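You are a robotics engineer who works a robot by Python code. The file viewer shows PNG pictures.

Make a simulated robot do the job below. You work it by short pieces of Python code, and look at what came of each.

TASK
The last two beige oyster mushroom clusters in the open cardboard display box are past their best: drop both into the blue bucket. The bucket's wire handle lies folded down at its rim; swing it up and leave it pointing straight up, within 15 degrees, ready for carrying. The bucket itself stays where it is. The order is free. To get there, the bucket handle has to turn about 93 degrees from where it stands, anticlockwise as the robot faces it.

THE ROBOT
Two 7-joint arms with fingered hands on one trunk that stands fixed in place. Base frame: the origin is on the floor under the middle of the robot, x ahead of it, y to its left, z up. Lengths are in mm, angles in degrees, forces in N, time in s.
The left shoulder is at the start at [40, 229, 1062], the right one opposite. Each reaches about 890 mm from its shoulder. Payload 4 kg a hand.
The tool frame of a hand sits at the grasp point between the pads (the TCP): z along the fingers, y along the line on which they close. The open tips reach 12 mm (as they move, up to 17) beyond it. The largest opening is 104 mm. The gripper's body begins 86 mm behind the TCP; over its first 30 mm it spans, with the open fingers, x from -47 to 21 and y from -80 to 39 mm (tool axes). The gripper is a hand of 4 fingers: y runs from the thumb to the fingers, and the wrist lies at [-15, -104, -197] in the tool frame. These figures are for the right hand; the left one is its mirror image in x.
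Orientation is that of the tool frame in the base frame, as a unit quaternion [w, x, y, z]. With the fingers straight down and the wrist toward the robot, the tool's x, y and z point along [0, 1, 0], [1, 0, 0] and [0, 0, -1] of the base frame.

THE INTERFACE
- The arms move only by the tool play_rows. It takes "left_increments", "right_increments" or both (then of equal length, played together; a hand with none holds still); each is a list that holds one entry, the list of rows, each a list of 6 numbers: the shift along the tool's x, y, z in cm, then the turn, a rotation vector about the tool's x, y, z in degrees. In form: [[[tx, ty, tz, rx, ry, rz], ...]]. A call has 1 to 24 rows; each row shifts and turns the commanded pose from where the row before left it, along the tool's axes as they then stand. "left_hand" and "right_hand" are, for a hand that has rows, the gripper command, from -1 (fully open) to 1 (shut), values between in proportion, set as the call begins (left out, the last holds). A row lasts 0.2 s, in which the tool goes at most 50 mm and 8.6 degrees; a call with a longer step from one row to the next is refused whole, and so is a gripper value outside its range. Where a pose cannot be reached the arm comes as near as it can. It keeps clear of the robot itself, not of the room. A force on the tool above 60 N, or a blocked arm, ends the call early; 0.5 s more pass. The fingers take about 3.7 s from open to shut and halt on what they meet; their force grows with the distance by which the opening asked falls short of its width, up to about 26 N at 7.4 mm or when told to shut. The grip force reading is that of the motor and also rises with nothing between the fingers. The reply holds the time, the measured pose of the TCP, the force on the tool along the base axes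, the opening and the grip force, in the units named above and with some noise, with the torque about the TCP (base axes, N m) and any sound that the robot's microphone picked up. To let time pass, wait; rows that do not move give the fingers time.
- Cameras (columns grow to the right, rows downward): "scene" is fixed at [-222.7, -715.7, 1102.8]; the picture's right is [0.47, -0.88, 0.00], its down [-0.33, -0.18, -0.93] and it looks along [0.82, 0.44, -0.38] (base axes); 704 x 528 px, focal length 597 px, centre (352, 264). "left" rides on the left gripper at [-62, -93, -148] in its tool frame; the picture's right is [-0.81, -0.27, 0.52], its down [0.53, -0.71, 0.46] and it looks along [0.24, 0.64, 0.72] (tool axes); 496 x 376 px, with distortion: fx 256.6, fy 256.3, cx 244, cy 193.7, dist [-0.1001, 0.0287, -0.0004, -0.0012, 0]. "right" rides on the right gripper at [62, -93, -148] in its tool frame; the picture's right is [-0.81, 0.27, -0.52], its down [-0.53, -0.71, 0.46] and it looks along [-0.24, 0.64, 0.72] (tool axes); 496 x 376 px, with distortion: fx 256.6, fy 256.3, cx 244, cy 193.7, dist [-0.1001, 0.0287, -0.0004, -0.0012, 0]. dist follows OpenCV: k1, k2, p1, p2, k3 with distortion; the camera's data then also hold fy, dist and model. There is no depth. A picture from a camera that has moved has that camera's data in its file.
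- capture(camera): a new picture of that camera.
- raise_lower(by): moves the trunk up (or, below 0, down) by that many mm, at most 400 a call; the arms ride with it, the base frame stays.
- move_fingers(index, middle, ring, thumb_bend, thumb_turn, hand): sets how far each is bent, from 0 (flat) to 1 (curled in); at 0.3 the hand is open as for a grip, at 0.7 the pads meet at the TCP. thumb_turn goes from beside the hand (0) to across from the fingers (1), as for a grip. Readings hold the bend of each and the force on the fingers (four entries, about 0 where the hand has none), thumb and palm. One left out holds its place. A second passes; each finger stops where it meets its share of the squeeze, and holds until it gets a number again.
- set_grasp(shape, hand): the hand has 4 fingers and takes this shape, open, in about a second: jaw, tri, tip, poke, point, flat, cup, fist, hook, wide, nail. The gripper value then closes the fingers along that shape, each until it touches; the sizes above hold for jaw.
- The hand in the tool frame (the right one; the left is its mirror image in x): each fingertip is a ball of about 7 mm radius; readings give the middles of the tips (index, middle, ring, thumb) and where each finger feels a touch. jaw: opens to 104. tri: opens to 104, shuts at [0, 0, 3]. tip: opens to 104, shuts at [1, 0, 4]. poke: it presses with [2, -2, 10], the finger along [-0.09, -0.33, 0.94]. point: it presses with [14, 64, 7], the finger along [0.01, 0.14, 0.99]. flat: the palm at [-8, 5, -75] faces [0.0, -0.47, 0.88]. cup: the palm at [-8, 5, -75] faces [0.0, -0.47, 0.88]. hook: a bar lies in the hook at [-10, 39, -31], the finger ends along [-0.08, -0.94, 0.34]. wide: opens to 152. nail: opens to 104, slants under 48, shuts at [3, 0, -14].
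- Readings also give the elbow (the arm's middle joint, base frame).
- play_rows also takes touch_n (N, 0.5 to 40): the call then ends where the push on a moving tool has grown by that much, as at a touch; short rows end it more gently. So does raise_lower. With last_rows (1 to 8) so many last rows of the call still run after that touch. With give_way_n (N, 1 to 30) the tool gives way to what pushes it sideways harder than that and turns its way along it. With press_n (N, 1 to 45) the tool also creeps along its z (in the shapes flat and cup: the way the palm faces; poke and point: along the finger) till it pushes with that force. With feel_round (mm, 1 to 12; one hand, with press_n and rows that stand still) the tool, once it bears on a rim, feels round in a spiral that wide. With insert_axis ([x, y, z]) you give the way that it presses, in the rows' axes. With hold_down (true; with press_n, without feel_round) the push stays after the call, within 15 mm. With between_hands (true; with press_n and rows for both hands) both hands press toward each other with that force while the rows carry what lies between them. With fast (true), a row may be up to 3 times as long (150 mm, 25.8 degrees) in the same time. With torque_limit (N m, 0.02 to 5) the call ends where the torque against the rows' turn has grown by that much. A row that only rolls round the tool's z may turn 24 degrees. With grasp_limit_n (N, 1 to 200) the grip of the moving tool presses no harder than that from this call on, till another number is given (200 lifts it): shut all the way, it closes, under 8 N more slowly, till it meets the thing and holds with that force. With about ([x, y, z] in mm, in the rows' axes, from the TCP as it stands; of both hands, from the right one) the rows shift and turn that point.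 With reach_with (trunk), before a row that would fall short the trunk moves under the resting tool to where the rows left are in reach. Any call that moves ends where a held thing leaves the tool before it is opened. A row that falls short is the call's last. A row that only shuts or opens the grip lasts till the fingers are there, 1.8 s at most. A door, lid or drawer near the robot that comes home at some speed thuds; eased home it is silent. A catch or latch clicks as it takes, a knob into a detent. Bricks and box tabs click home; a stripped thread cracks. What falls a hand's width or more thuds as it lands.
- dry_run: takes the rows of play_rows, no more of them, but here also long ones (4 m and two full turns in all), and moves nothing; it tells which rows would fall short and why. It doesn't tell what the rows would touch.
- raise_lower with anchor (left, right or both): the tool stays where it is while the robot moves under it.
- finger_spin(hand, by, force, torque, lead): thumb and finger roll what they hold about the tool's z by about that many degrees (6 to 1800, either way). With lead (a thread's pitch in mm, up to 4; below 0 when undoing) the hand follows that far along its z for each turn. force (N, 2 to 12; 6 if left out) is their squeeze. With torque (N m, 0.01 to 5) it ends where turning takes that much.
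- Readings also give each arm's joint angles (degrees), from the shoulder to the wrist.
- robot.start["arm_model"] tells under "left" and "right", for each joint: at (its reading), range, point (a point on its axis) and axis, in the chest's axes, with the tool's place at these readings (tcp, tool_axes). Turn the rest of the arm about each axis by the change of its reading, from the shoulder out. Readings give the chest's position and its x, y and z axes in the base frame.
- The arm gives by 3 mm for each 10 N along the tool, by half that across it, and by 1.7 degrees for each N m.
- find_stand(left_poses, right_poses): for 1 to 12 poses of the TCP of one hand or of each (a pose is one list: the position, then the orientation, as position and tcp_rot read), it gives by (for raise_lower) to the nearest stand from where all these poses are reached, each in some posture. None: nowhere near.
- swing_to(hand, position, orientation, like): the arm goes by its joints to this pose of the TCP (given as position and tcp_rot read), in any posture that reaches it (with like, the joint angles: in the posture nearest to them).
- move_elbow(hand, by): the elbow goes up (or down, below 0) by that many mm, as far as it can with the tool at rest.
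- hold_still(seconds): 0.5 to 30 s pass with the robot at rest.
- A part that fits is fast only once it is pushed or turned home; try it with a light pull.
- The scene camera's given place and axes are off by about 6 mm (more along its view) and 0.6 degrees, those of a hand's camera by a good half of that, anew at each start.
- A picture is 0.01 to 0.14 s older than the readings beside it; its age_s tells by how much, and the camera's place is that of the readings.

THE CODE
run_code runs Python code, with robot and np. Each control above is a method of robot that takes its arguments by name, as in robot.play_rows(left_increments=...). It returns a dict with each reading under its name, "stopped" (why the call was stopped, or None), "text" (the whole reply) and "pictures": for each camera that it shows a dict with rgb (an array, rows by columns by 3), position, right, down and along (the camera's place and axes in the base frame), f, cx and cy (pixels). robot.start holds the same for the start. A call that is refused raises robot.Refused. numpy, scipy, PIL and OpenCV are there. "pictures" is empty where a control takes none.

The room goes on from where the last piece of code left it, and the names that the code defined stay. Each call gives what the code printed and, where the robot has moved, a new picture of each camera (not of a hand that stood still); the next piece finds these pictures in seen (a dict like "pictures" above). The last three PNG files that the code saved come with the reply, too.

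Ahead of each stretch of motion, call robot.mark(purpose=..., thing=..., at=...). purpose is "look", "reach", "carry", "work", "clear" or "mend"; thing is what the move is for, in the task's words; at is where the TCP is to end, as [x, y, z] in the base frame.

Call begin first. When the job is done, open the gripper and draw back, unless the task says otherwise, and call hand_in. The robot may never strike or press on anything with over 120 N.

Request:
begin()

```text
The code runs in /workdir/runs/start0.
clock: 0.0
left_position: [530.8, -45.2, 980.7]
left_tcp_rot: [0.0, 0.706, 0.708, 0.0]
left_contact_force: [0.9, -0.7, -0.7]
left_wrist_torque: [-0.02, 0.03, 0.01]
left_gripper_width: 103.6
left_grip_force: 0.1
left_shape: jaw
left_bend: [0.3, 0.3, 0.3, 0.3, 0.97]
left_finger forces: [0.0, 0.0, 0.0, 0.1, 0.0, 0.0]
left_fingertips: [[-6.0, 58.2, 3.6], [11.5, 59.1, 4.3], [27.5, 60.0, 0.7], [-0.7, -58.9, 1.9]]
left_joint angles: [97.4, 12.8, -77.7, 100.6, 61.5, -99.5, 82.3]
left_elbow: [377.0, 275.7, 1114.9]
right_position: [316.6, -414.2, 1005.8]
right_tcp_rot: [-0.001, 0.707, 0.707, 0.001]
right_contact_force: [0.2, -0.5, 0.3]
right_wrist_torque: [-0.01, 0.02, 0.03]
right_gripper_width: 103.6
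right_grip_force: 0.0
right_shape: jaw
right_bend: [0.3, 0.3, 0.3, 0.3, 0.97]
right_finger forces: [0.0, 0.0, 0.0, 0.1, 0.0, 0.0]
right_fingertips: [[6.4, 57.2, 3.0], [-11.6, 59.2, 3.8], [-28.3, 58.7, 0.4], [0.1, -59.1, 2.3]]
right_joint angles: [64.2, 122.1, -41.3, 138.5, 102.6, -62.2, 27.2]
right_elbow: [-101.0, -531.2, 1155.6]
trunk travel left (down, up): [-267.0, 240.0]
chest position: [15.7, -0.2, 1061.8]
chest axes: [[0.9999, 0.0004, -0.0133], [-0.0004, 1.0, 0.0], [0.0133, 0.0, 0.9999]]
at 0 s; pictures: scene, right, left
```

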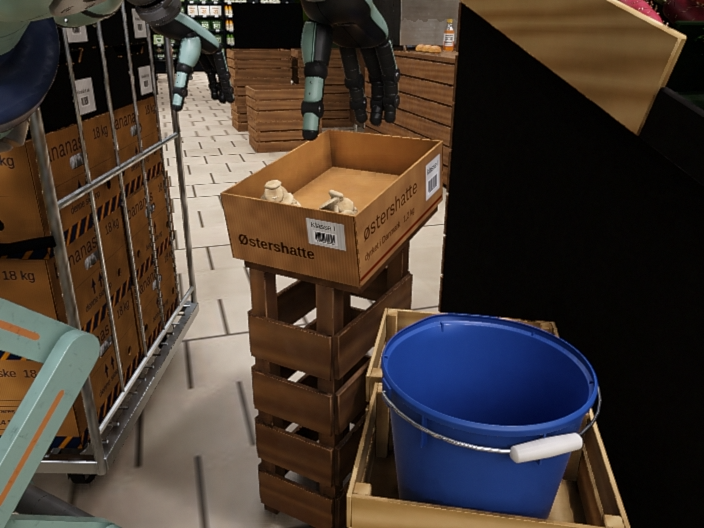

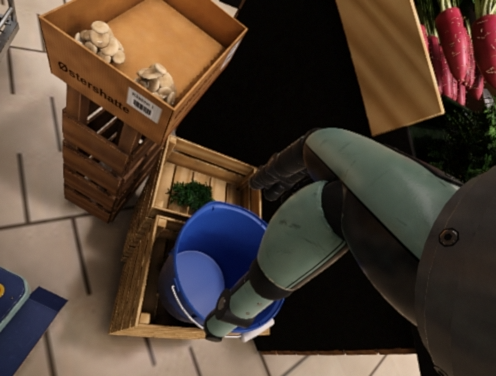

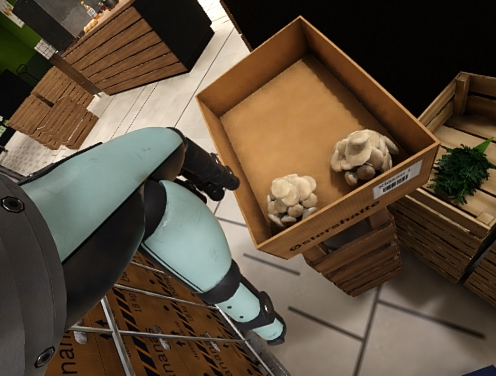

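```python
from PIL import Image
import cv2, json
S=robot.start
print(S.keys())
P0=S['pictures']
for k,p in P0.items():
    print(k,{a:(b if a!='rgb' else b.shape) for a,b in p.items()})
    Image.fromarray(p['rgb']).resize((p['rgb'].shape[1]*2,p['rgb'].shape[0]*2),Image.LANCZOS).save(f'{k}0.png')
print(S['arm_model'])
```

```text
dict_keys(['stopped', 'text', 'clock', 'left_position', 'left_tcp_rot', 'left_contact_force', 'left_wrist_torque', 'left_gripper_width', 'left_grip_force', 'left_shape', 'left_bend', 'left_finger forces', 'left_fingertips', 'left_joint angles', 'left_elbow', 'right_position', 'right_tcp_rot', 'right_contact_force', 'right_wrist_torque', 'right_gripper_width', 'right_grip_force', 'right_shape', 'right_bend', 'right_finger forces', 'right_fingertips', 'right_joint angles', 'right_elbow', 'trunk travel left (down, up)', 'chest position', 'chest axes', 'pictures', 'arm_model'])
scene {'position': array([-222.7, -715.7, 1102.8]), 'right': array([ 0.4705, -0.8824,  0.    ]), 'down': array([-0.3329, -0.1775, -0.9261]), 'along': array([ 0.8172,  0.4357, -0.3773]), 'f': 597.1, 'cx': 352.0, 'cy': 264.0, 'age_s': 0.033, 'rgb': (528, 704, 3)}
right {'position': array([ 223.6, -352. , 1154. ]), 'right': array([ 0.2751, -0.8117,  0.5152]), 'down': array([-0.7124, -0.532 , -0.4576]), 'along': array([ 0.6456, -0.2411, -0.7247]), 'f': 256.6, 'cx': 244.0, 'cy': 193.7, 'fy': 256.3, 'dist': array([-0.1001,  0.0287, -0.0004, -0.0012,  0.    ]), 'model': 'radial', 'age_s': 0.038, 'rgb': (376, 496, 3)}
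left {'position': array([ 439.3, -108.6, 1129.8]), 'right': array([-0.2742, -0.8104, -0.5177]), 'down': array([-0.7142,  0.5321, -0.4547]), 'along': array([ 0.644 ,  0.2451, -0.7248]), 'f': 256.6, 'cx': 244.0, 'cy': 193.7, 'fy': 256.3, 'dist': array([-0.1001,  0.0287, -0.0004, -0.0012,  0.    ]), 'model': 'radial', 'age_s': 0.023, 'rgb': (376, 496, 3)}
{'left': {'at': [97.36, 12.77, -77.71, 100.63, 61.45, -99.52, 82.3], 'range': [[-66.0, 170.0], [-23.0, 147.0], [-147.0, 147.0], [2.0, 144.0], [-164.0, 164.0], [-115.0, 115.0], [-172.0, 172.0]], 'point': [[25.9, 158.0, 0.7], [25.9, 228.9, 0.7], [125.7, 251.8, 14.9], [364.1, 276.1, 55.5], [394.2, 178.7, 82.4], [394.7, -31.0, 127.8], [429.0, -30.9, 84.8]], 'axis': [[0.0, -1.0, 0.0], [-0.1413, 0.0, 0.99], [-0.9655, -0.221, -0.1378], [0.1846, -0.2077, -0.9606], [-0.0024, 0.9773, -0.2118], [-0.7751, -0.1356, -0.6171], [-0.6228, -0.0011, 0.7824]], 'slides': [False, False, False, False, False, False, False], 'tcp': [504.4, -45.8, -66.6], 'tool_axes': [[-0.0019, 1.0, -0.0001], [0.9996, 0.0019, 0.0265], [0.0265, 0.0, -0.9996]]}, 'right': {'at': [64.23, 122.13, -41.25, 138.54, 102.63, -62.2, 27.17], 'range': [[-66.0, 170.0], [-23.0, 147.0], [-147.0, 147.0], [2.0, 144.0], [-164.0, 164.0], [-115.0, 115.0], [-172.0, 172.0]], 'point': [[25.9, -157.9, 0.7], [25.9, -228.9, 0.7], [-24.0, -316.4, 24.0], [-115.1, -531.3, 91.7], [-14.5, -515.7, 119.2], [180.0, -429.4, 146.3], [214.2, -429.3, 103.3]], 'axis': [[0.0, -1.0, 0.0], [-0.4227, 0.0, -0.9063], [-0.482, -0.8469, 0.2248], [-0.2983, 0.3999, 0.8667], [0.9067, 0.4024, 0.1264], [0.3562, -0.891, 0.2815], [0.6228, 0.0018, -0.7824]], 'slides': [False, False, False, False, False, False, False], 'tcp': [289.6, -413.9, -48.1], 'tool_axes': [[0.0012, 1.0, 0.0032], [0.9996, -0.0013, 0.0265], [0.0265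, 0.0032, -0.9996]]}}
at 0 s; pictures: scene0.png, right0.png, left0.png
```

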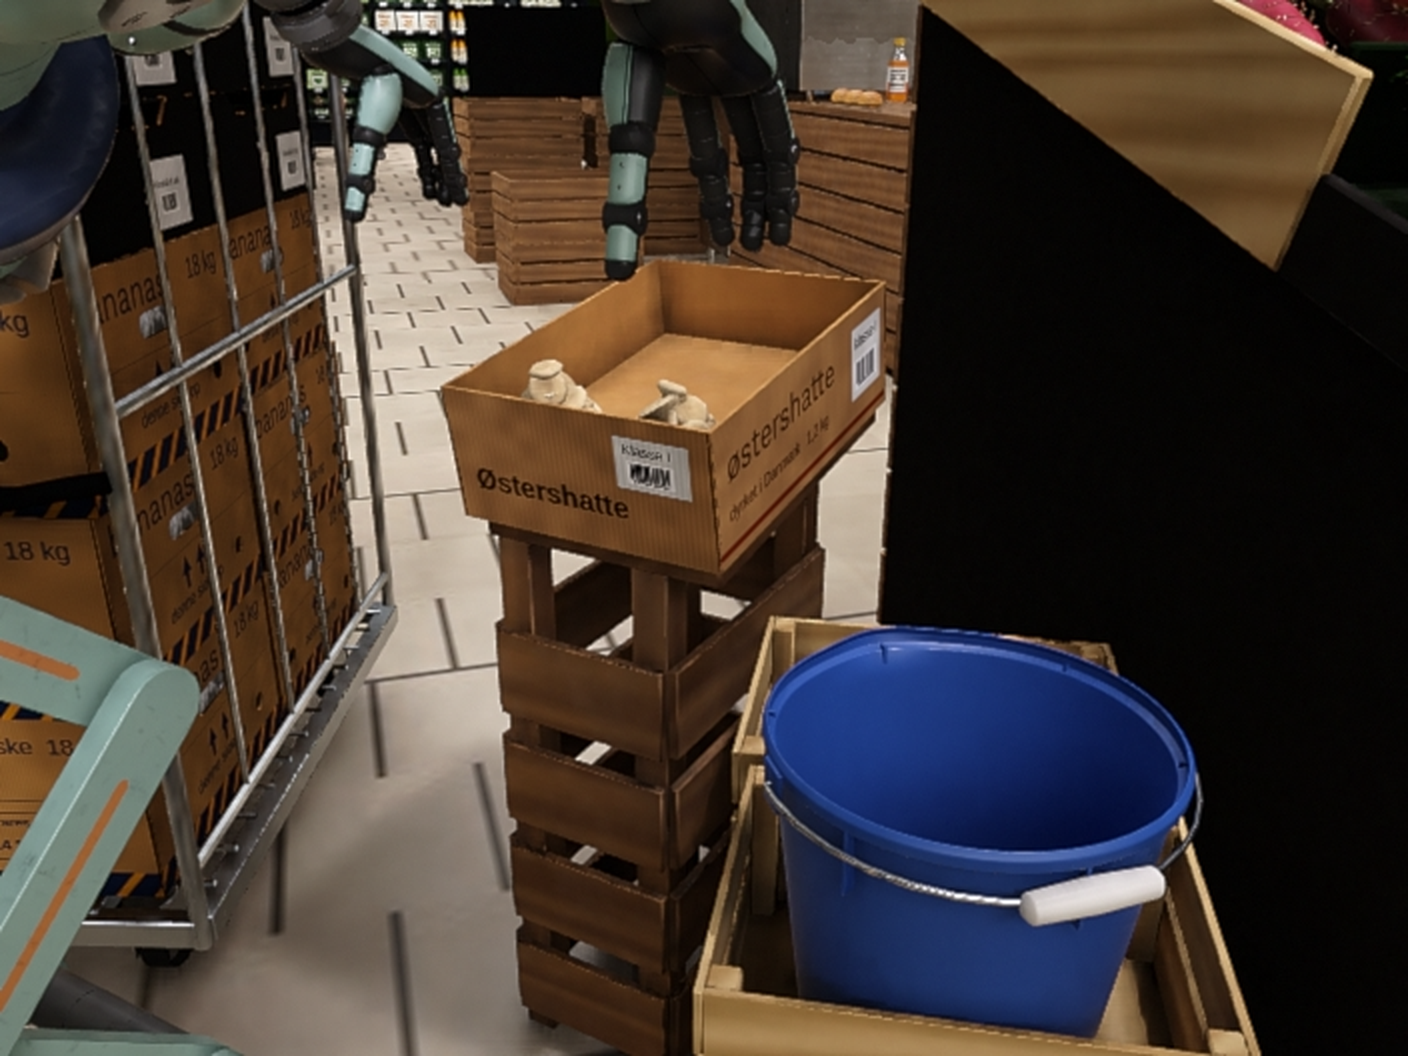

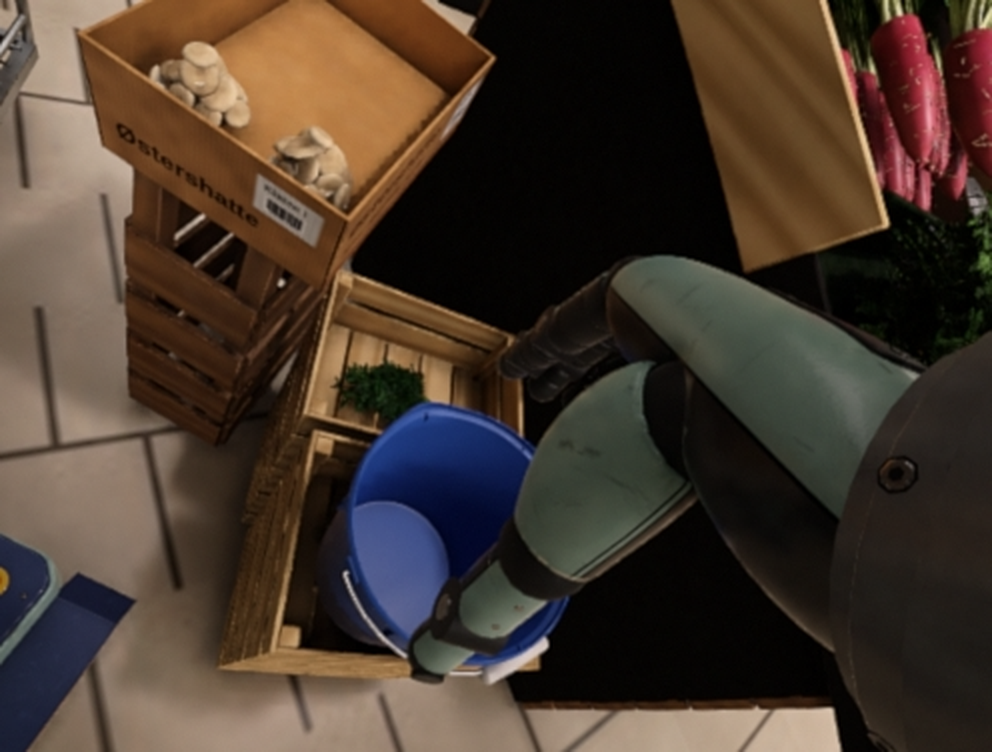

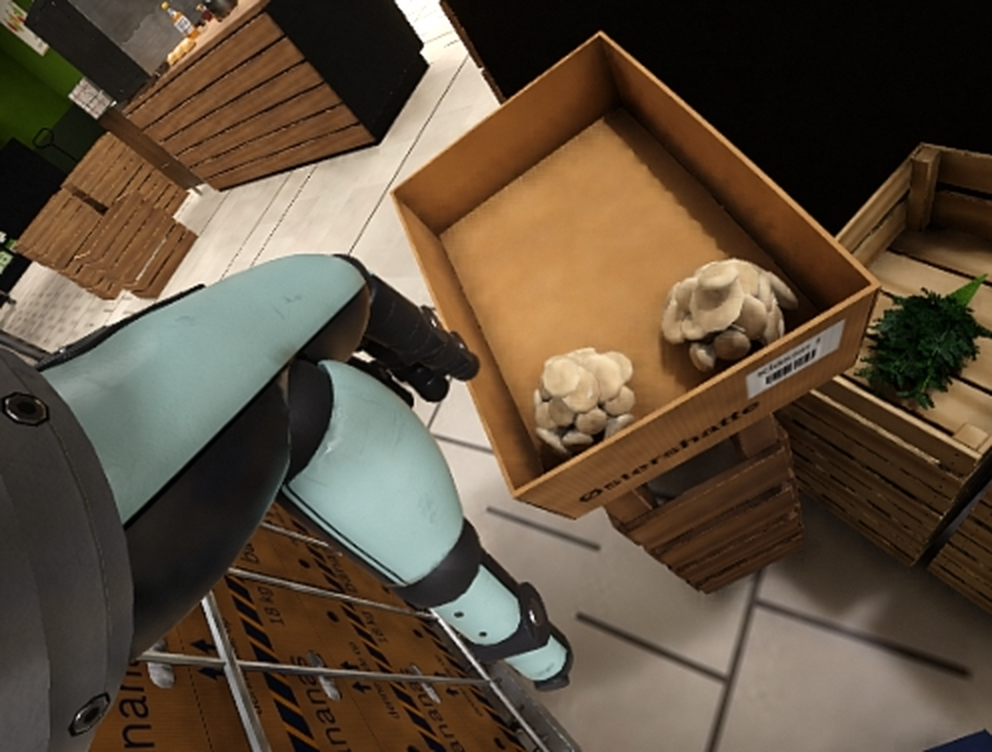

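```python
from scipy.spatial.transform import Rotation as R
from scipy.optimize import least_squares
from PIL import ImageDraw
np.set_printoptions(precision=1,suppress=True,linewidth=150)
def ray(p,u,v):
    if 'dist' in p:
        K=np.array([[p['f'],0,p['cx']],[0,p['fy'],p['cy']],[0,0,1]])
        x,y=cv2.undistortPointsIter(np.array([[[u,v]]],float),K,np.array(p['dist'],float),None,None,(3,100,1e-9))[0,0]
    else:
        x=(u-p['cx'])/p['f'];y=(v-p['cy'])/p['f']
    d=x*np.array(p['right'])+y*np.array(p['down'])+np.array(p['along'])
    return np.array(p['position'],float),d/np.linalg.norm(d)
def proj(p,X):
    X=np.atleast_2d(np.array(X,float))-p['position']
    z=X@p['along'];x=X@p['right']/z;y=X@p['down']/z
    if 'dist' in p:
        k1,k2,p1,p2,k3=p['dist'];r2=x*x+y*y
        s=1+k1*r2+k2*r2*r2+k3*r2**3
        xd=x*s+2*p1*x*y+p2*(r2+2*x*x);yd=y*s+p1*(r2+2*y*y)+2*p2*x*y
        return np.c_[xd*p['f']+p['cx'],yd*p['fy']+p['cy']]
    return np.c_[x*p['f']+p['cx'],y*p['f']+p['cy']]
def tri(obs):
    A=np.zeros((3,3));b=np.zeros(3);rs=[]
    for p,u,v in obs:
        o,d=ray(p,u,v);M=np.eye(3)-np.outer(d,d);A+=M;b+=M@o;rs.append((o,M))
    X=np.linalg.solve(A,b)
    return X,np.array([np.linalg.norm(M@(X-o)) for o,M in rs])
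def onz(p,u,v,z):
    o,d=ray(p,u,v);return o+d*(z-o[2])/d[2]
def crop(p,box,s,name,pts=None,grid=20):
    x0,y0,x1,y1=box
    im=Image.fromarray(p['rgb'][y0:y1,x0:x1]).resize(((x1-x0)*s,(y1-y0)*s),Image.BICUBIC)
    d=ImageDraw.Draw(im)
    if grid:
        for x in range((x0//grid+1)*grid,x1,grid):
            d.line([((x-x0+.5)*s,0),((x-x0+.5)*s,8)],fill=(255,255,0));d.text(((x-x0+.5)*s+2,8),str(x),fill=(255,255,0))
        for y in range((y0//grid+1)*grid,y1,grid):
            d.line([(0,(y-y0+.5)*s),(8,(y-y0+.5)*s)],fill=(255,255,0));d.text((10,(y-y0+.5)*s),str(y),fill=(255,255,0))
            for x in range((x0//grid+1)*grid,x1,grid):
                d.ellipse([(x-x0+.5)*s-1,(y-y0+.5)*s-1,(x-x0+.5)*s+1,(y-y0+.5)*s+1],fill=(255,255,0))
    if pts is not None:
        for u,v in proj(p,pts):
            a,b=(u-x0+.5)*s,(v-y0+.5)*s
            d.ellipse([a-2,b-2,a+2,b+2],fill=(255,0,0))
    im.save(name)
sc,rc,lc=P0['scene'],P0['right'],P0['left']
h=lambda p,u,v:(p,u/2-.25,v/2-.25)
pts={
'box near-left top':[h(sc,442,387),h(rc,79,32),h(lc,516,495)],
'box near-right top':[h(sc,712,433),h(rc,347,216),h(lc,877,285)],
'box far-right top':[h(sc,885,282),h(rc,494,58),h(lc,601,33)],
'box far-left top':[h(sc,657,260),h(lc,392,192)],
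'box near-right bot':[h(sc,720,574),h(rc,323,290),h(lc,853,365)],
'box near-left bot':[h(sc,467,514),h(rc,103,144),h(lc,575,517)],
'box far-left inner':[h(sc,664,334),h(lc,441,236)],
'm1 top':[h(sc,545,367),h(rc,200,54),h(lc,562,375)],
'm2 top':[h(sc,671,386),h(rc,319,136),h(lc,716,275)],
'grip L':[h(sc,1028,908),h(rc,487,677)],
'grip R':[h(sc,1160,882),h(rc,548,643)],
}
for k,o in pts.items(): print(k,*tri(o))
crop(sc,(360,290,630,528),5,'a.png')
crop(lc,(240,100,450,270),6,'b.png')
crop(rc,(140,180,310,360),7,'c.png')
```

```text
box near-left top [623.3  13.1 803.4] [1.7 1.  1.3]
box near-right top [ 621.6 -271.3  801.7] [1.8 2.8 1.5]
box far-right top [1010.1 -278.9  864. ] [1.  1.8 0.8]
box far-left top [1012.2    5.6  864.6] [1.1 1.1]
box near-right bot [ 641.5 -273.2  665. ] [2.7 3.4 0.8]
box near-left bot [645.6  13.4 667.3] [2.1 0.9 1.5]
box far-left inner [1013.5   -2.5  776.8] [1.6 1.6]
m1 top [684.5 -62.1 817.1] [1.5 0.9 1.8]
m2 top [ 687.3 -197.1  815.6] [0.8 0.5 1.2]
grip L [ 337.1 -624.2  657. ] [2.7 2.7]
grip R [ 395.2 -685.9  657.8] [3.3 3.3]
at 0 s; pictures: a.png, b.png, c.png
```

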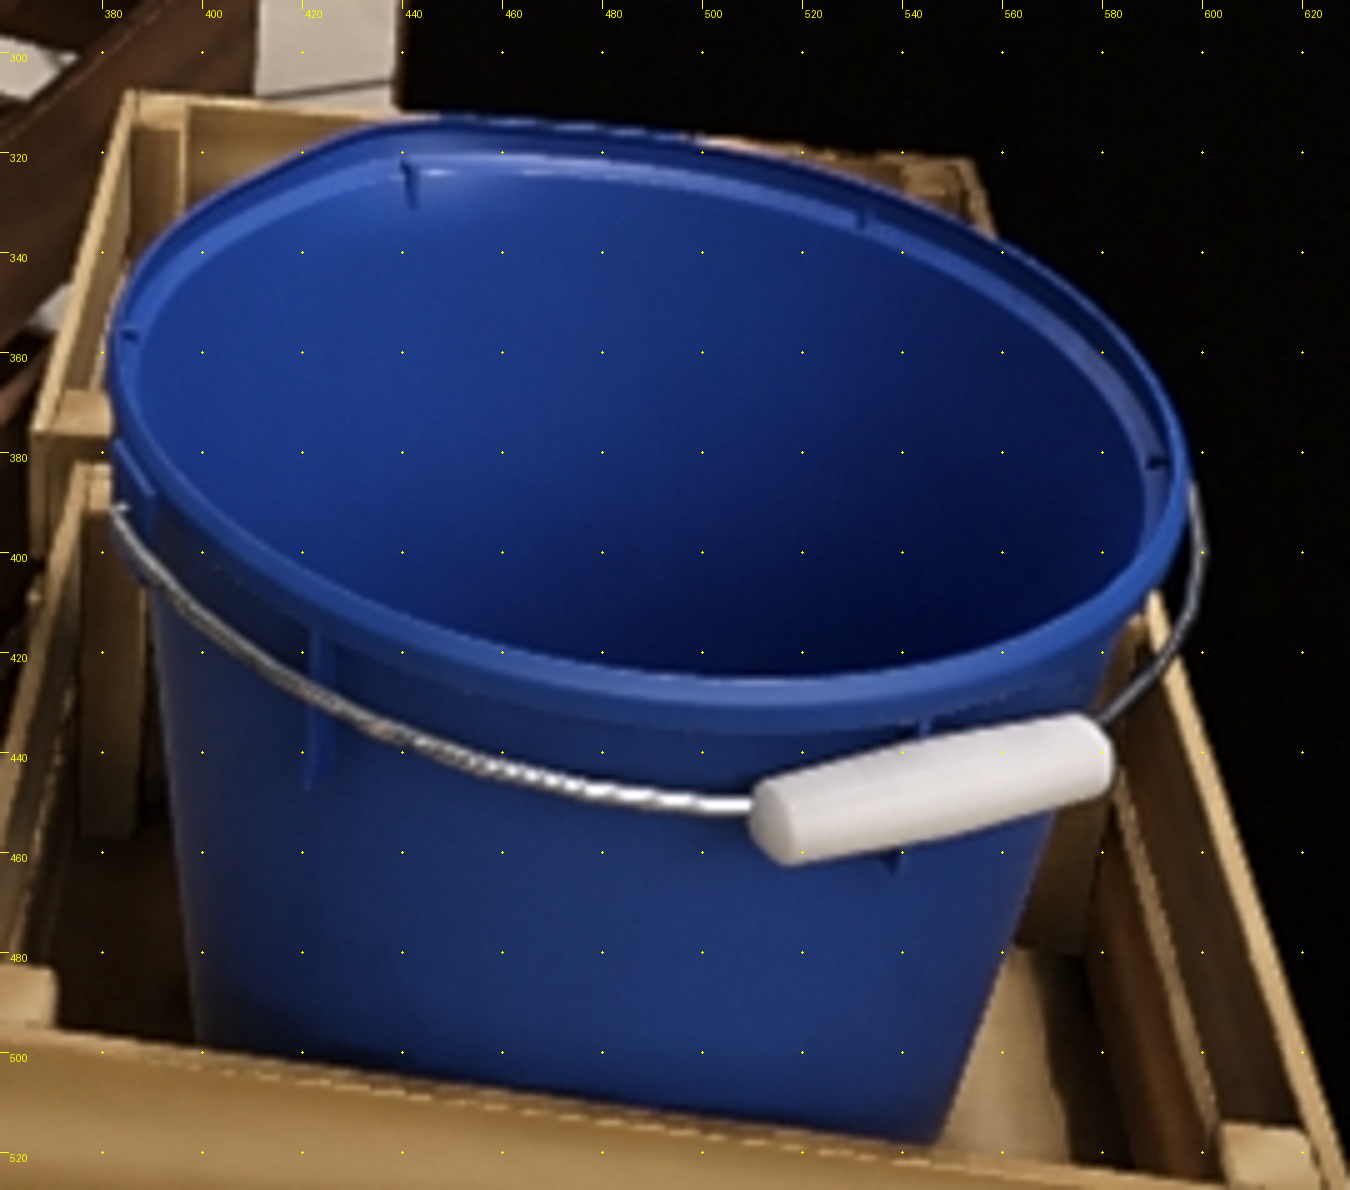

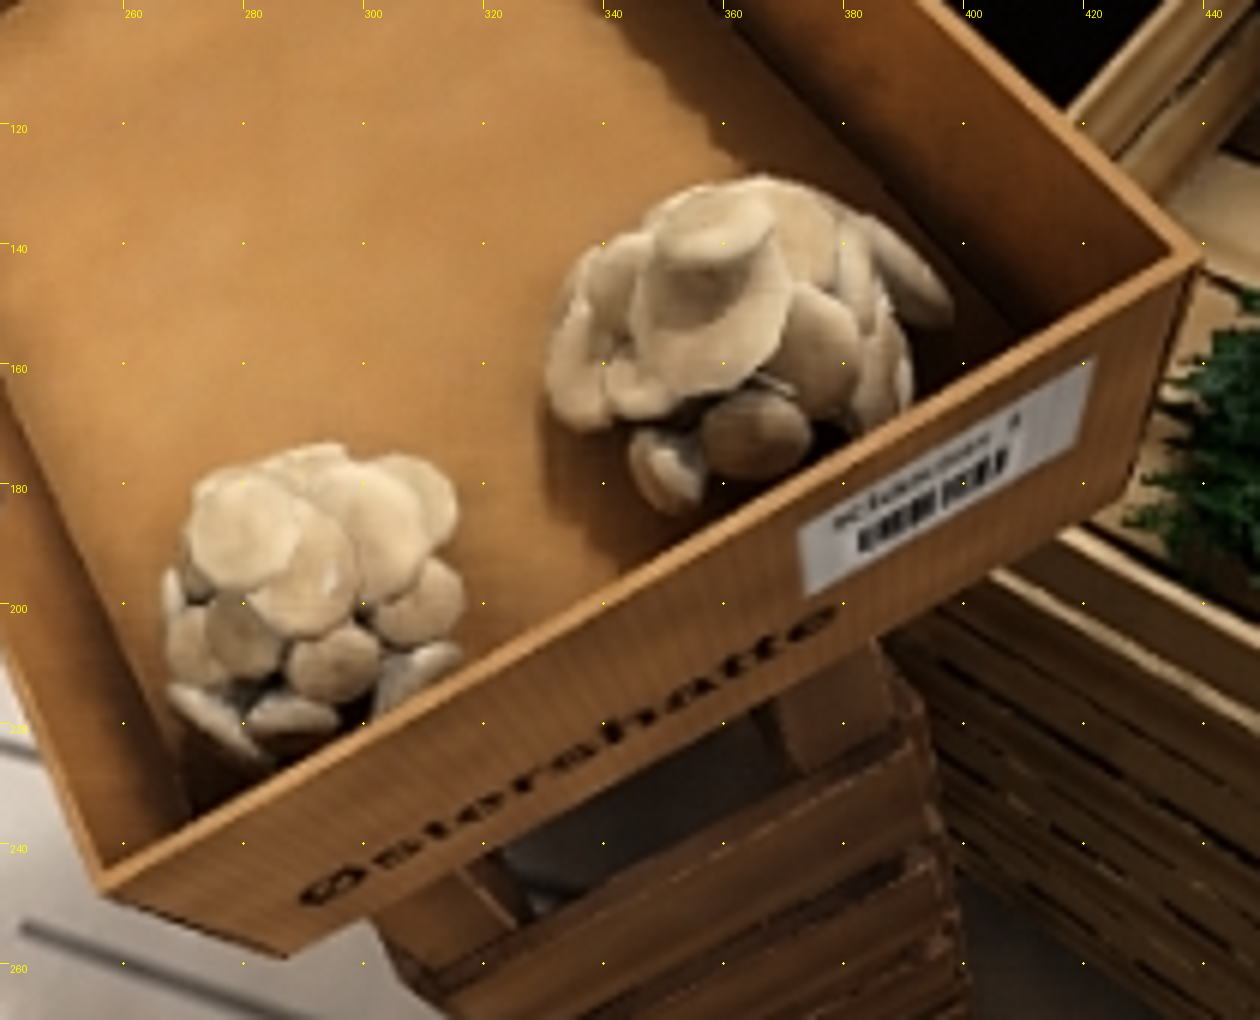

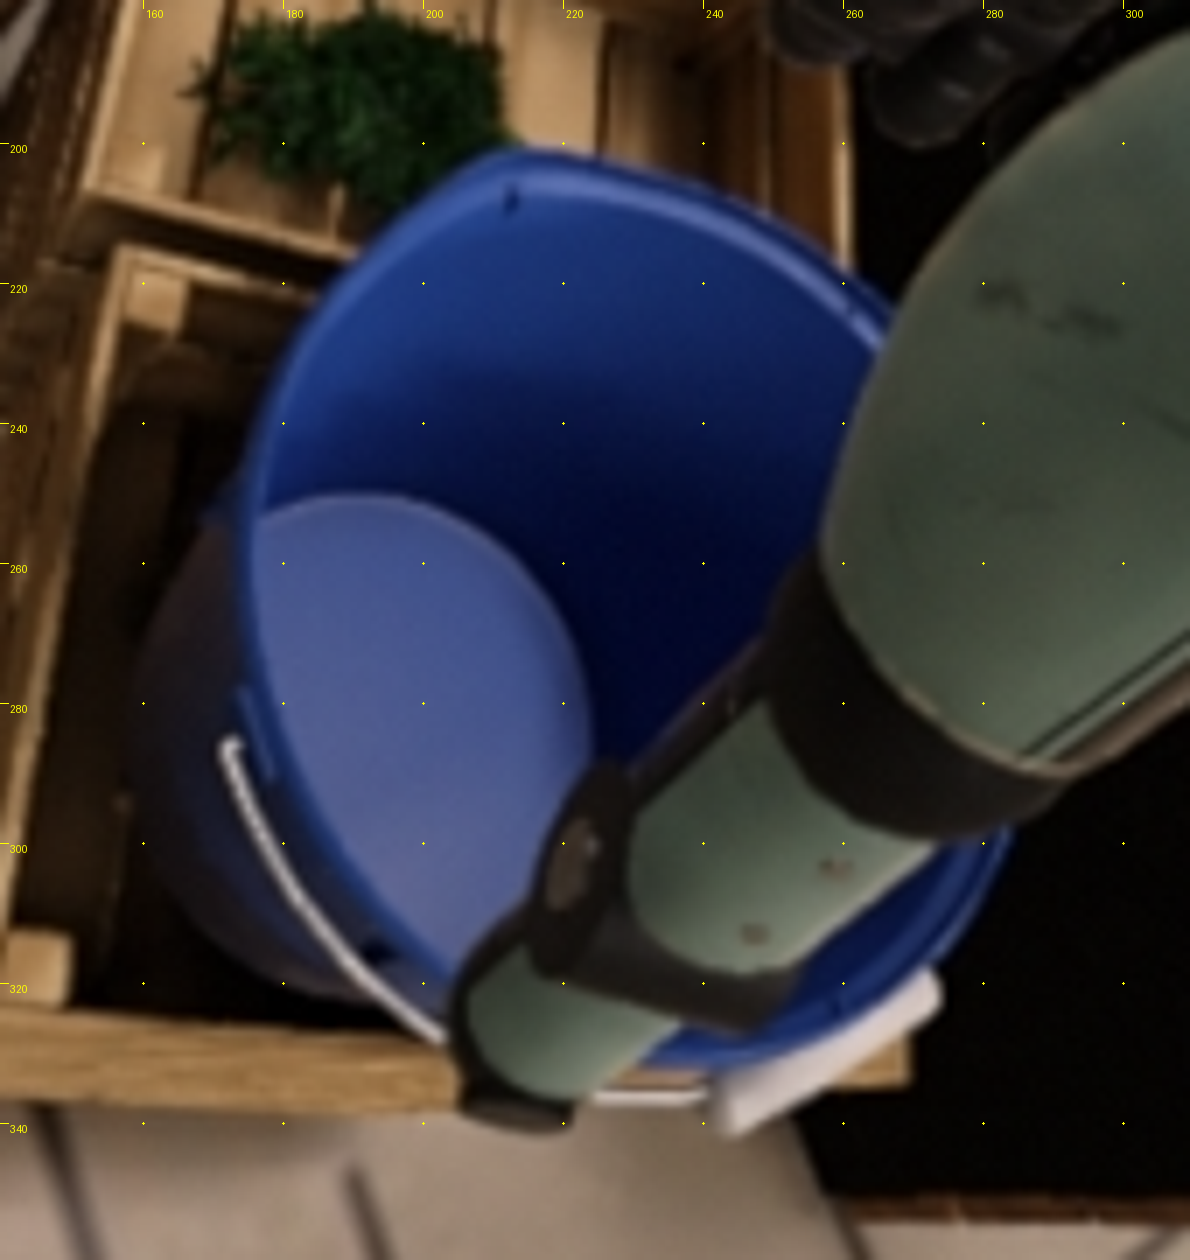

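```python
a=lambda x,y:(sc,360+x/5-.5,290+y/5-.5)
b=lambda x,y:(lc,240+x/6-.5,100+y/6-.5)
c=lambda x,y:(rc,140+x/7-.5,180+y/7-.5)
pts2={
'pivot L':[a(116,510),c(229,745)],
'mark spout':[a(408,172),c(512,197)],
'mark 2':[a(863,217),c(852,312)],
'grip L':[a(768,822),c(722,1112)],
'grip R':[a(1097,752),c(932,987)],
'crate corner':[a(80,466),c(120,249)],
'tray corner low':[h(sc,1277,268),h(rc,747,271)],
'tray corner top':[h(sc,1371,72),h(rc,888,226)],
'far crate corner':[a(128,92),h(rc,340,270),h(lc,922,145)],
}
for k,o in pts2.items(): print(k,*tri(o))
rim_s=[(108,340),(120,290),(160,235),(230,183),(600,122),(700,138),(800,160),(900,192),(1000,237),(1100,310),(1160,385),(1188,470)]
rim_in=[(130,420),(200,505),(300,570),(400,615),(500,647),(600,668),(700,678),(800,678),(900,667),(1000,640),(1100,590),(1160,530)]
rim_r=[(237,560),(245,470),(275,370),(320,295),(700,182),(780,222),(860,278),(1010,850),(975,925),(930,970),(720,1070),(660,1066)]
obs_o=[a(*q) for q in rim_s]+[c(*q) for q in rim_r]
obs_i=[a(*q) for q in rim_in]
def res(x):
    r=[np.linalg.norm(onz(*o,x[2])[:2]-x[:2])-x[3] for o in obs_o]
    r+=[np.linalg.norm(onz(*o,x[2])[:2]-x[:2])-x[4] for o in obs_i]
    return r
f=least_squares(res,[470,-550,680,140,132]);print(f.x,f.fun)
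wire_s=[(116,510),(200,615),(300,685),(400,735),(500,770),(600,792),(700,803),(745,805),(1105,718),(1150,675),(1185,630),(1202,560),(1192,490)]
wire_r=[(229,745),(260,830),(300,905),(360,975),(435,1035),(600,1097),(700,1097)]
for z in (657,665):
  print(z)
  print(np.array([onz(*a(*q),z) for q in wire_s]));print(np.array([onz(*c(*q),z) for q in wire_r]))
# floor edge of the black stand
for q in [(522,708),(835,704),(505,680),(487,8),(470,30)]: print('floor',onz(*h(rc,*q),0))
for q in [(445,0),(500,100)]: print('floor',onz(*h(lc,*q),0))
for q in [(880,620),(920,10)]: print('edge',ray(*h(sc,*q)))
for k,p in (('a',sc),('b',rc),('c',lc)):
    g=(255*(p['rgb']/255.)**0.35).astype(np.uint8)
    Image.fromarray(g).resize((g.shape[1]*2,g.shape[0]*2),Image.LANCZOS).save(k+'.png')
```

```text
pivot L [ 366.7 -447.5  663.9] [1.4 1.4]
mark spout [ 563.8 -452.9  670.5] [0.9 0.9]
mark 2 [ 597.9 -583.5  672.1] [0.9 0.9]
grip L [ 336.7 -623.4  656.7] [2.4 2.4]
grip R [ 396.6 -684.2  656.8] [2.5 2.5]
crate corner [ 538.6 -355.3  548.4] [1.3 1.3]
tray corner low [ 788.9 -669.7  945.7] [1.9 1.9]
tray corner top [ 760.1 -706.8 1084.9] [1. 1.]
far crate corner [ 653.1 -331.   718.6] [ 81.   49.4 101.3]
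[ 467.9 -548.9  682.2  139.1  135.9] [-0.2 -0.2 -0.3  0.8  2.  -1.5 -2.2 -2.1 -1.3 -1.9 -1.7  0.1 -1.1 -0.9 -0.2  0.1  2.3  1.   2.1  2.7  3.5  1.  -0.3 -1.6  1.8  1.1 -0.3 -0.6 -0.4
 -0.2 -0.3 -0.5 -0.5 -0.8 -0.2  0.9]
657
[[ 374.5 -442.5  657. ]
 [ 343.6 -479.9  657. ]
 [ 329.7 -511.9  657. ]
 [ 323.4 -539.3  657. ]
 [ 322.4 -563.8  657. ]
 [ 325.8 -586.1  657. ]
 [ 332.7 -607.   657. ]
 [ 336.8 -616.1  657. ]
 [ 406.7 -682.4  657. ]
 [ 428.6 -689.4  657. ]
 [ 451.1 -694.3  657. ]
 [ 483.8 -694.2  657. ]
 [ 515.6 -687.8  657. ]]
[[ 369.7 -450.   657. ]
 [ 353.3 -467.6  657. ]
 [ 340.5 -486.   657. ]
 [ 331.  -508.9  657. ]
 [ 325.2 -534.9  657. ]
 [ 328.3 -587.1  657. ]
 [ 339.4 -617.3  657. ]]
665
[[ 363.8 -447.4  665. ]
 [ 333.4 -484.2  665. ]
 [ 319.8 -515.6  665. ]
 [ 313.6 -542.5  665. ]
 [ 312.7 -566.5  665. ]
 [ 315.9 -588.4  665. ]
 [ 322.7 -608.9  665. ]
 [ 326.7 -617.8  665. ]
 [ 395.4 -683.   665. ]
 [ 416.9 -689.8  665. ]
 [ 439.  -694.7  665. ]
 [ 471.1 -694.6  665. ]
 [ 502.4 -688.3  665. ]]
[[ 367.3 -448.4  665. ]
 [ 351.2 -465.7  665. ]
 [ 338.6 -483.9  665. ]
 [ 329.2 -506.4  665. ]
 [ 323.6 -531.9  665. ]
 [ 326.7 -583.3  665. ]
 [ 337.5 -613.1  665. ]]
floor [  459.6 -1103.      0. ]
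floor [  881.  -2448.3     0. ]
floor [  501.7 -1039.1     0. ]
floor [3975.7  196.6    0. ]
floor [3481.4  148.8    0. ]
floor [4862.6 -493.     0. ]
floor [2945.5 -304.1    0. ]
edge (array([-222.7, -715.7, 1102.8]), array([ 0.8,  0.3, -0.4]))
edge (array([-222.7, -715.7, 1102.8]), array([0.9, 0.3, 0. ]))
at 0 s; pictures: a.png, b.png, c.png
```

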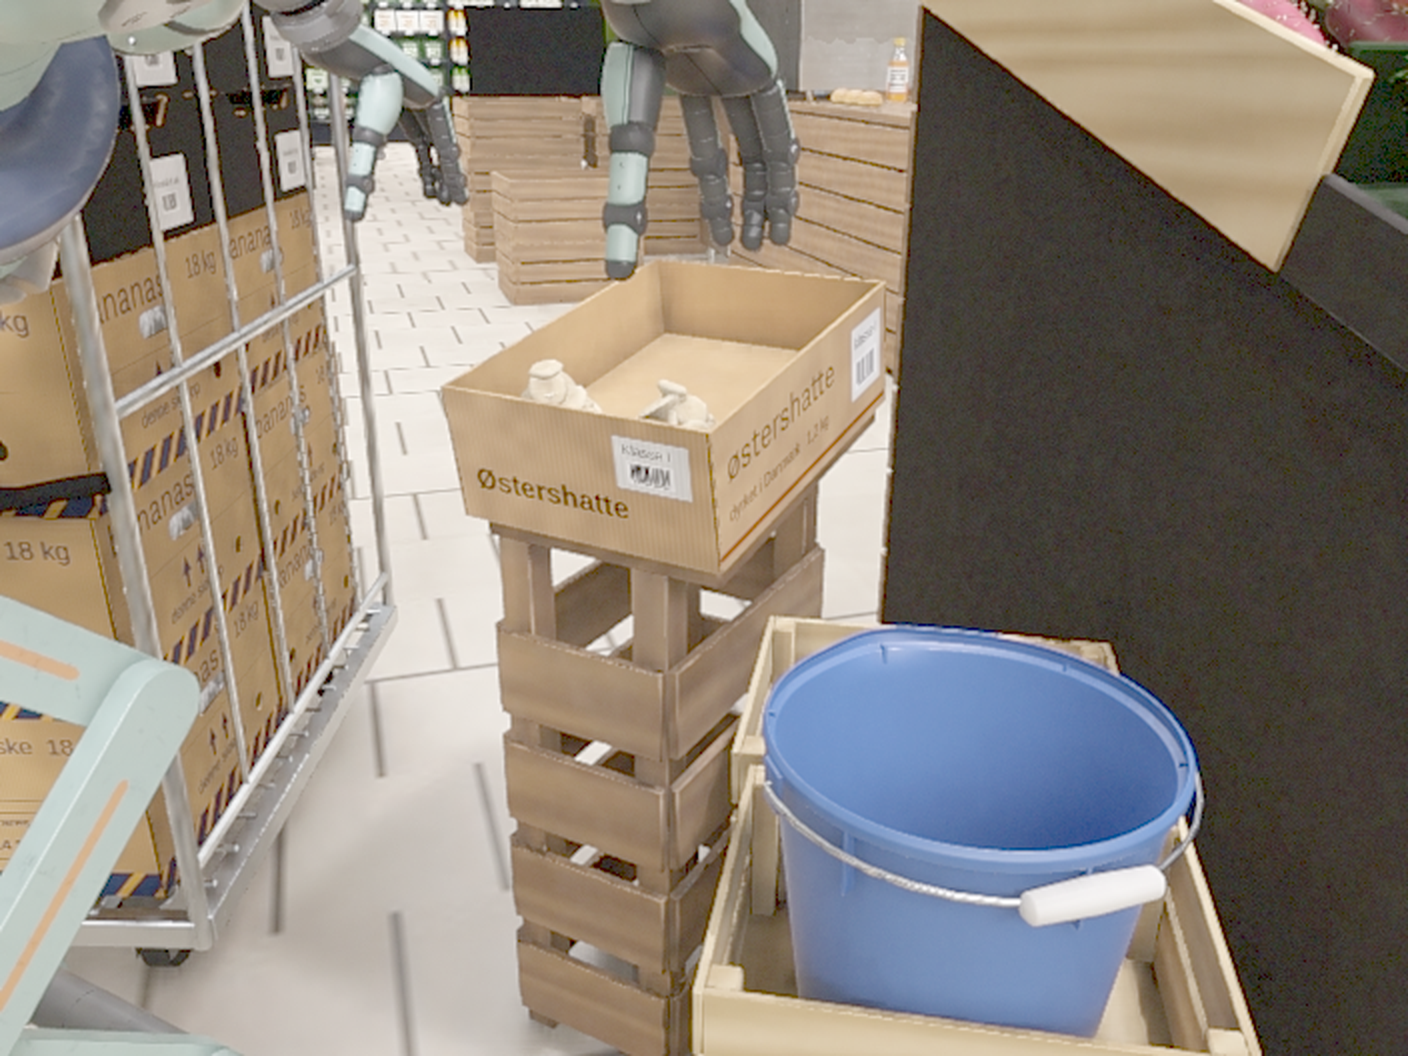

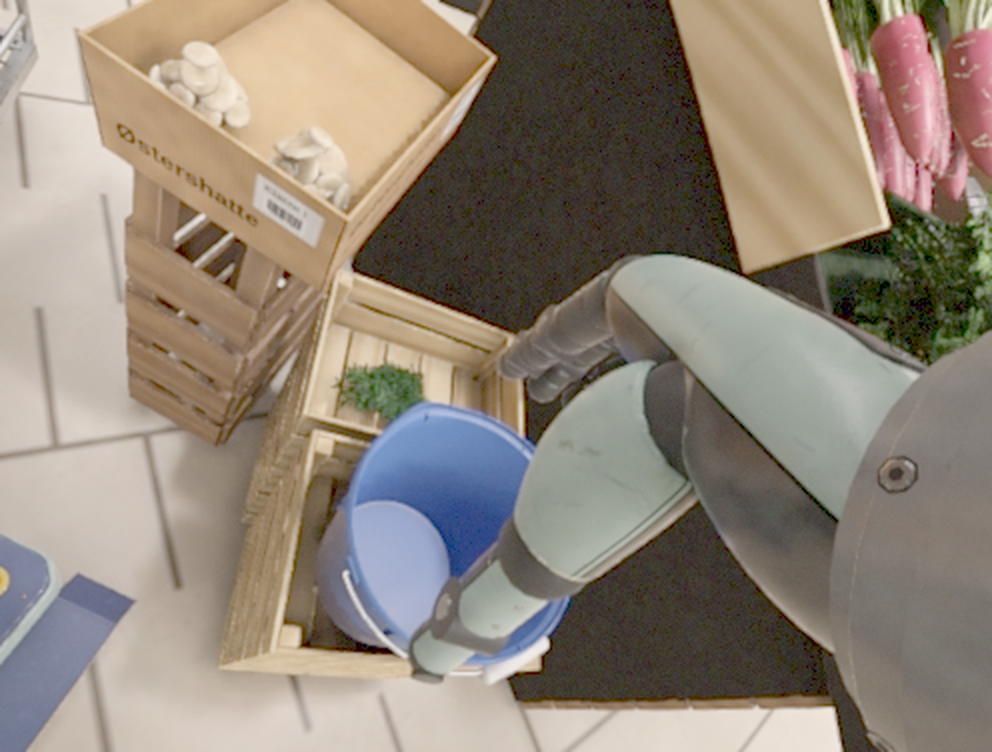

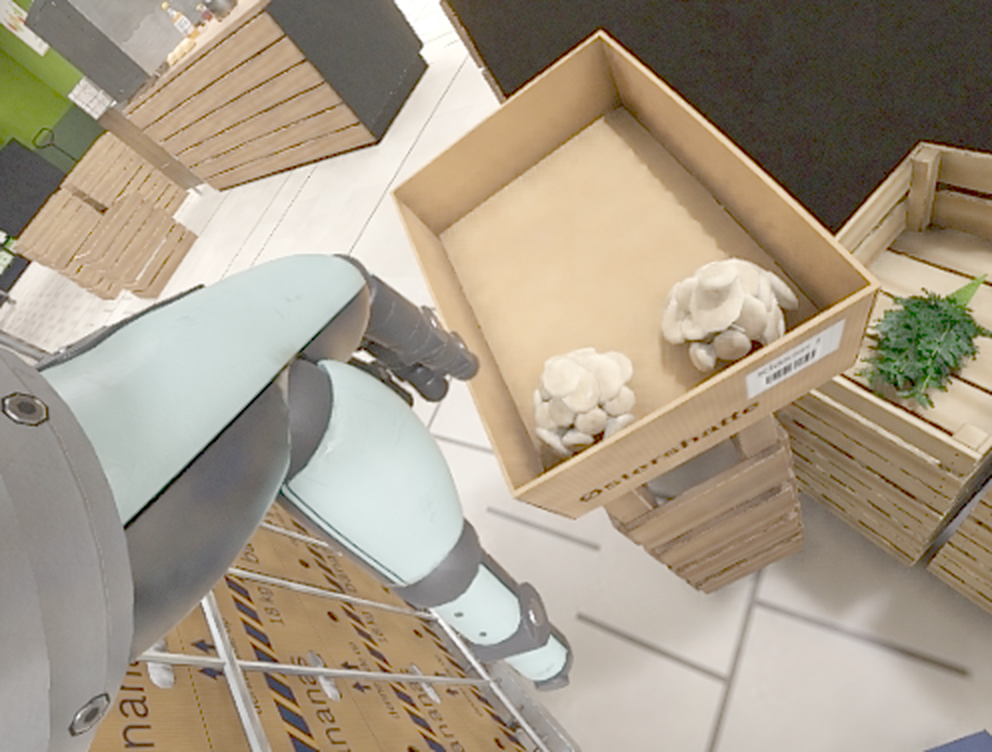

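```python
def avg(cam,n=6):
    ps=[robot.capture(camera=cam)['pictures'][cam] for _ in range(n)]
    p=dict(ps[0]);p['rgb']=np.mean([q['rgb'].astype(float) for q in ps],0).round().astype(np.uint8)
    for k in ('position','right','down','along'): p[k]=np.mean([q[k] for q in ps],0)
    return p
sc,rc,lc=avg('scene'),avg('right'),avg('left')
print(rc['position'],lc['position'])
crop(sc,(245,165,375,230),10,'a.png',grid=10)
crop(lc,(250,120,410,240),8,'b.png',grid=10)
crop(rc,(60,10,190,115),10,'c.png',grid=10)
```

```text
[ 223.6 -352.  1154. ] [ 439.3 -108.6 1129.8]
at 0 s; pictures: a.png, b.png, c.png
```

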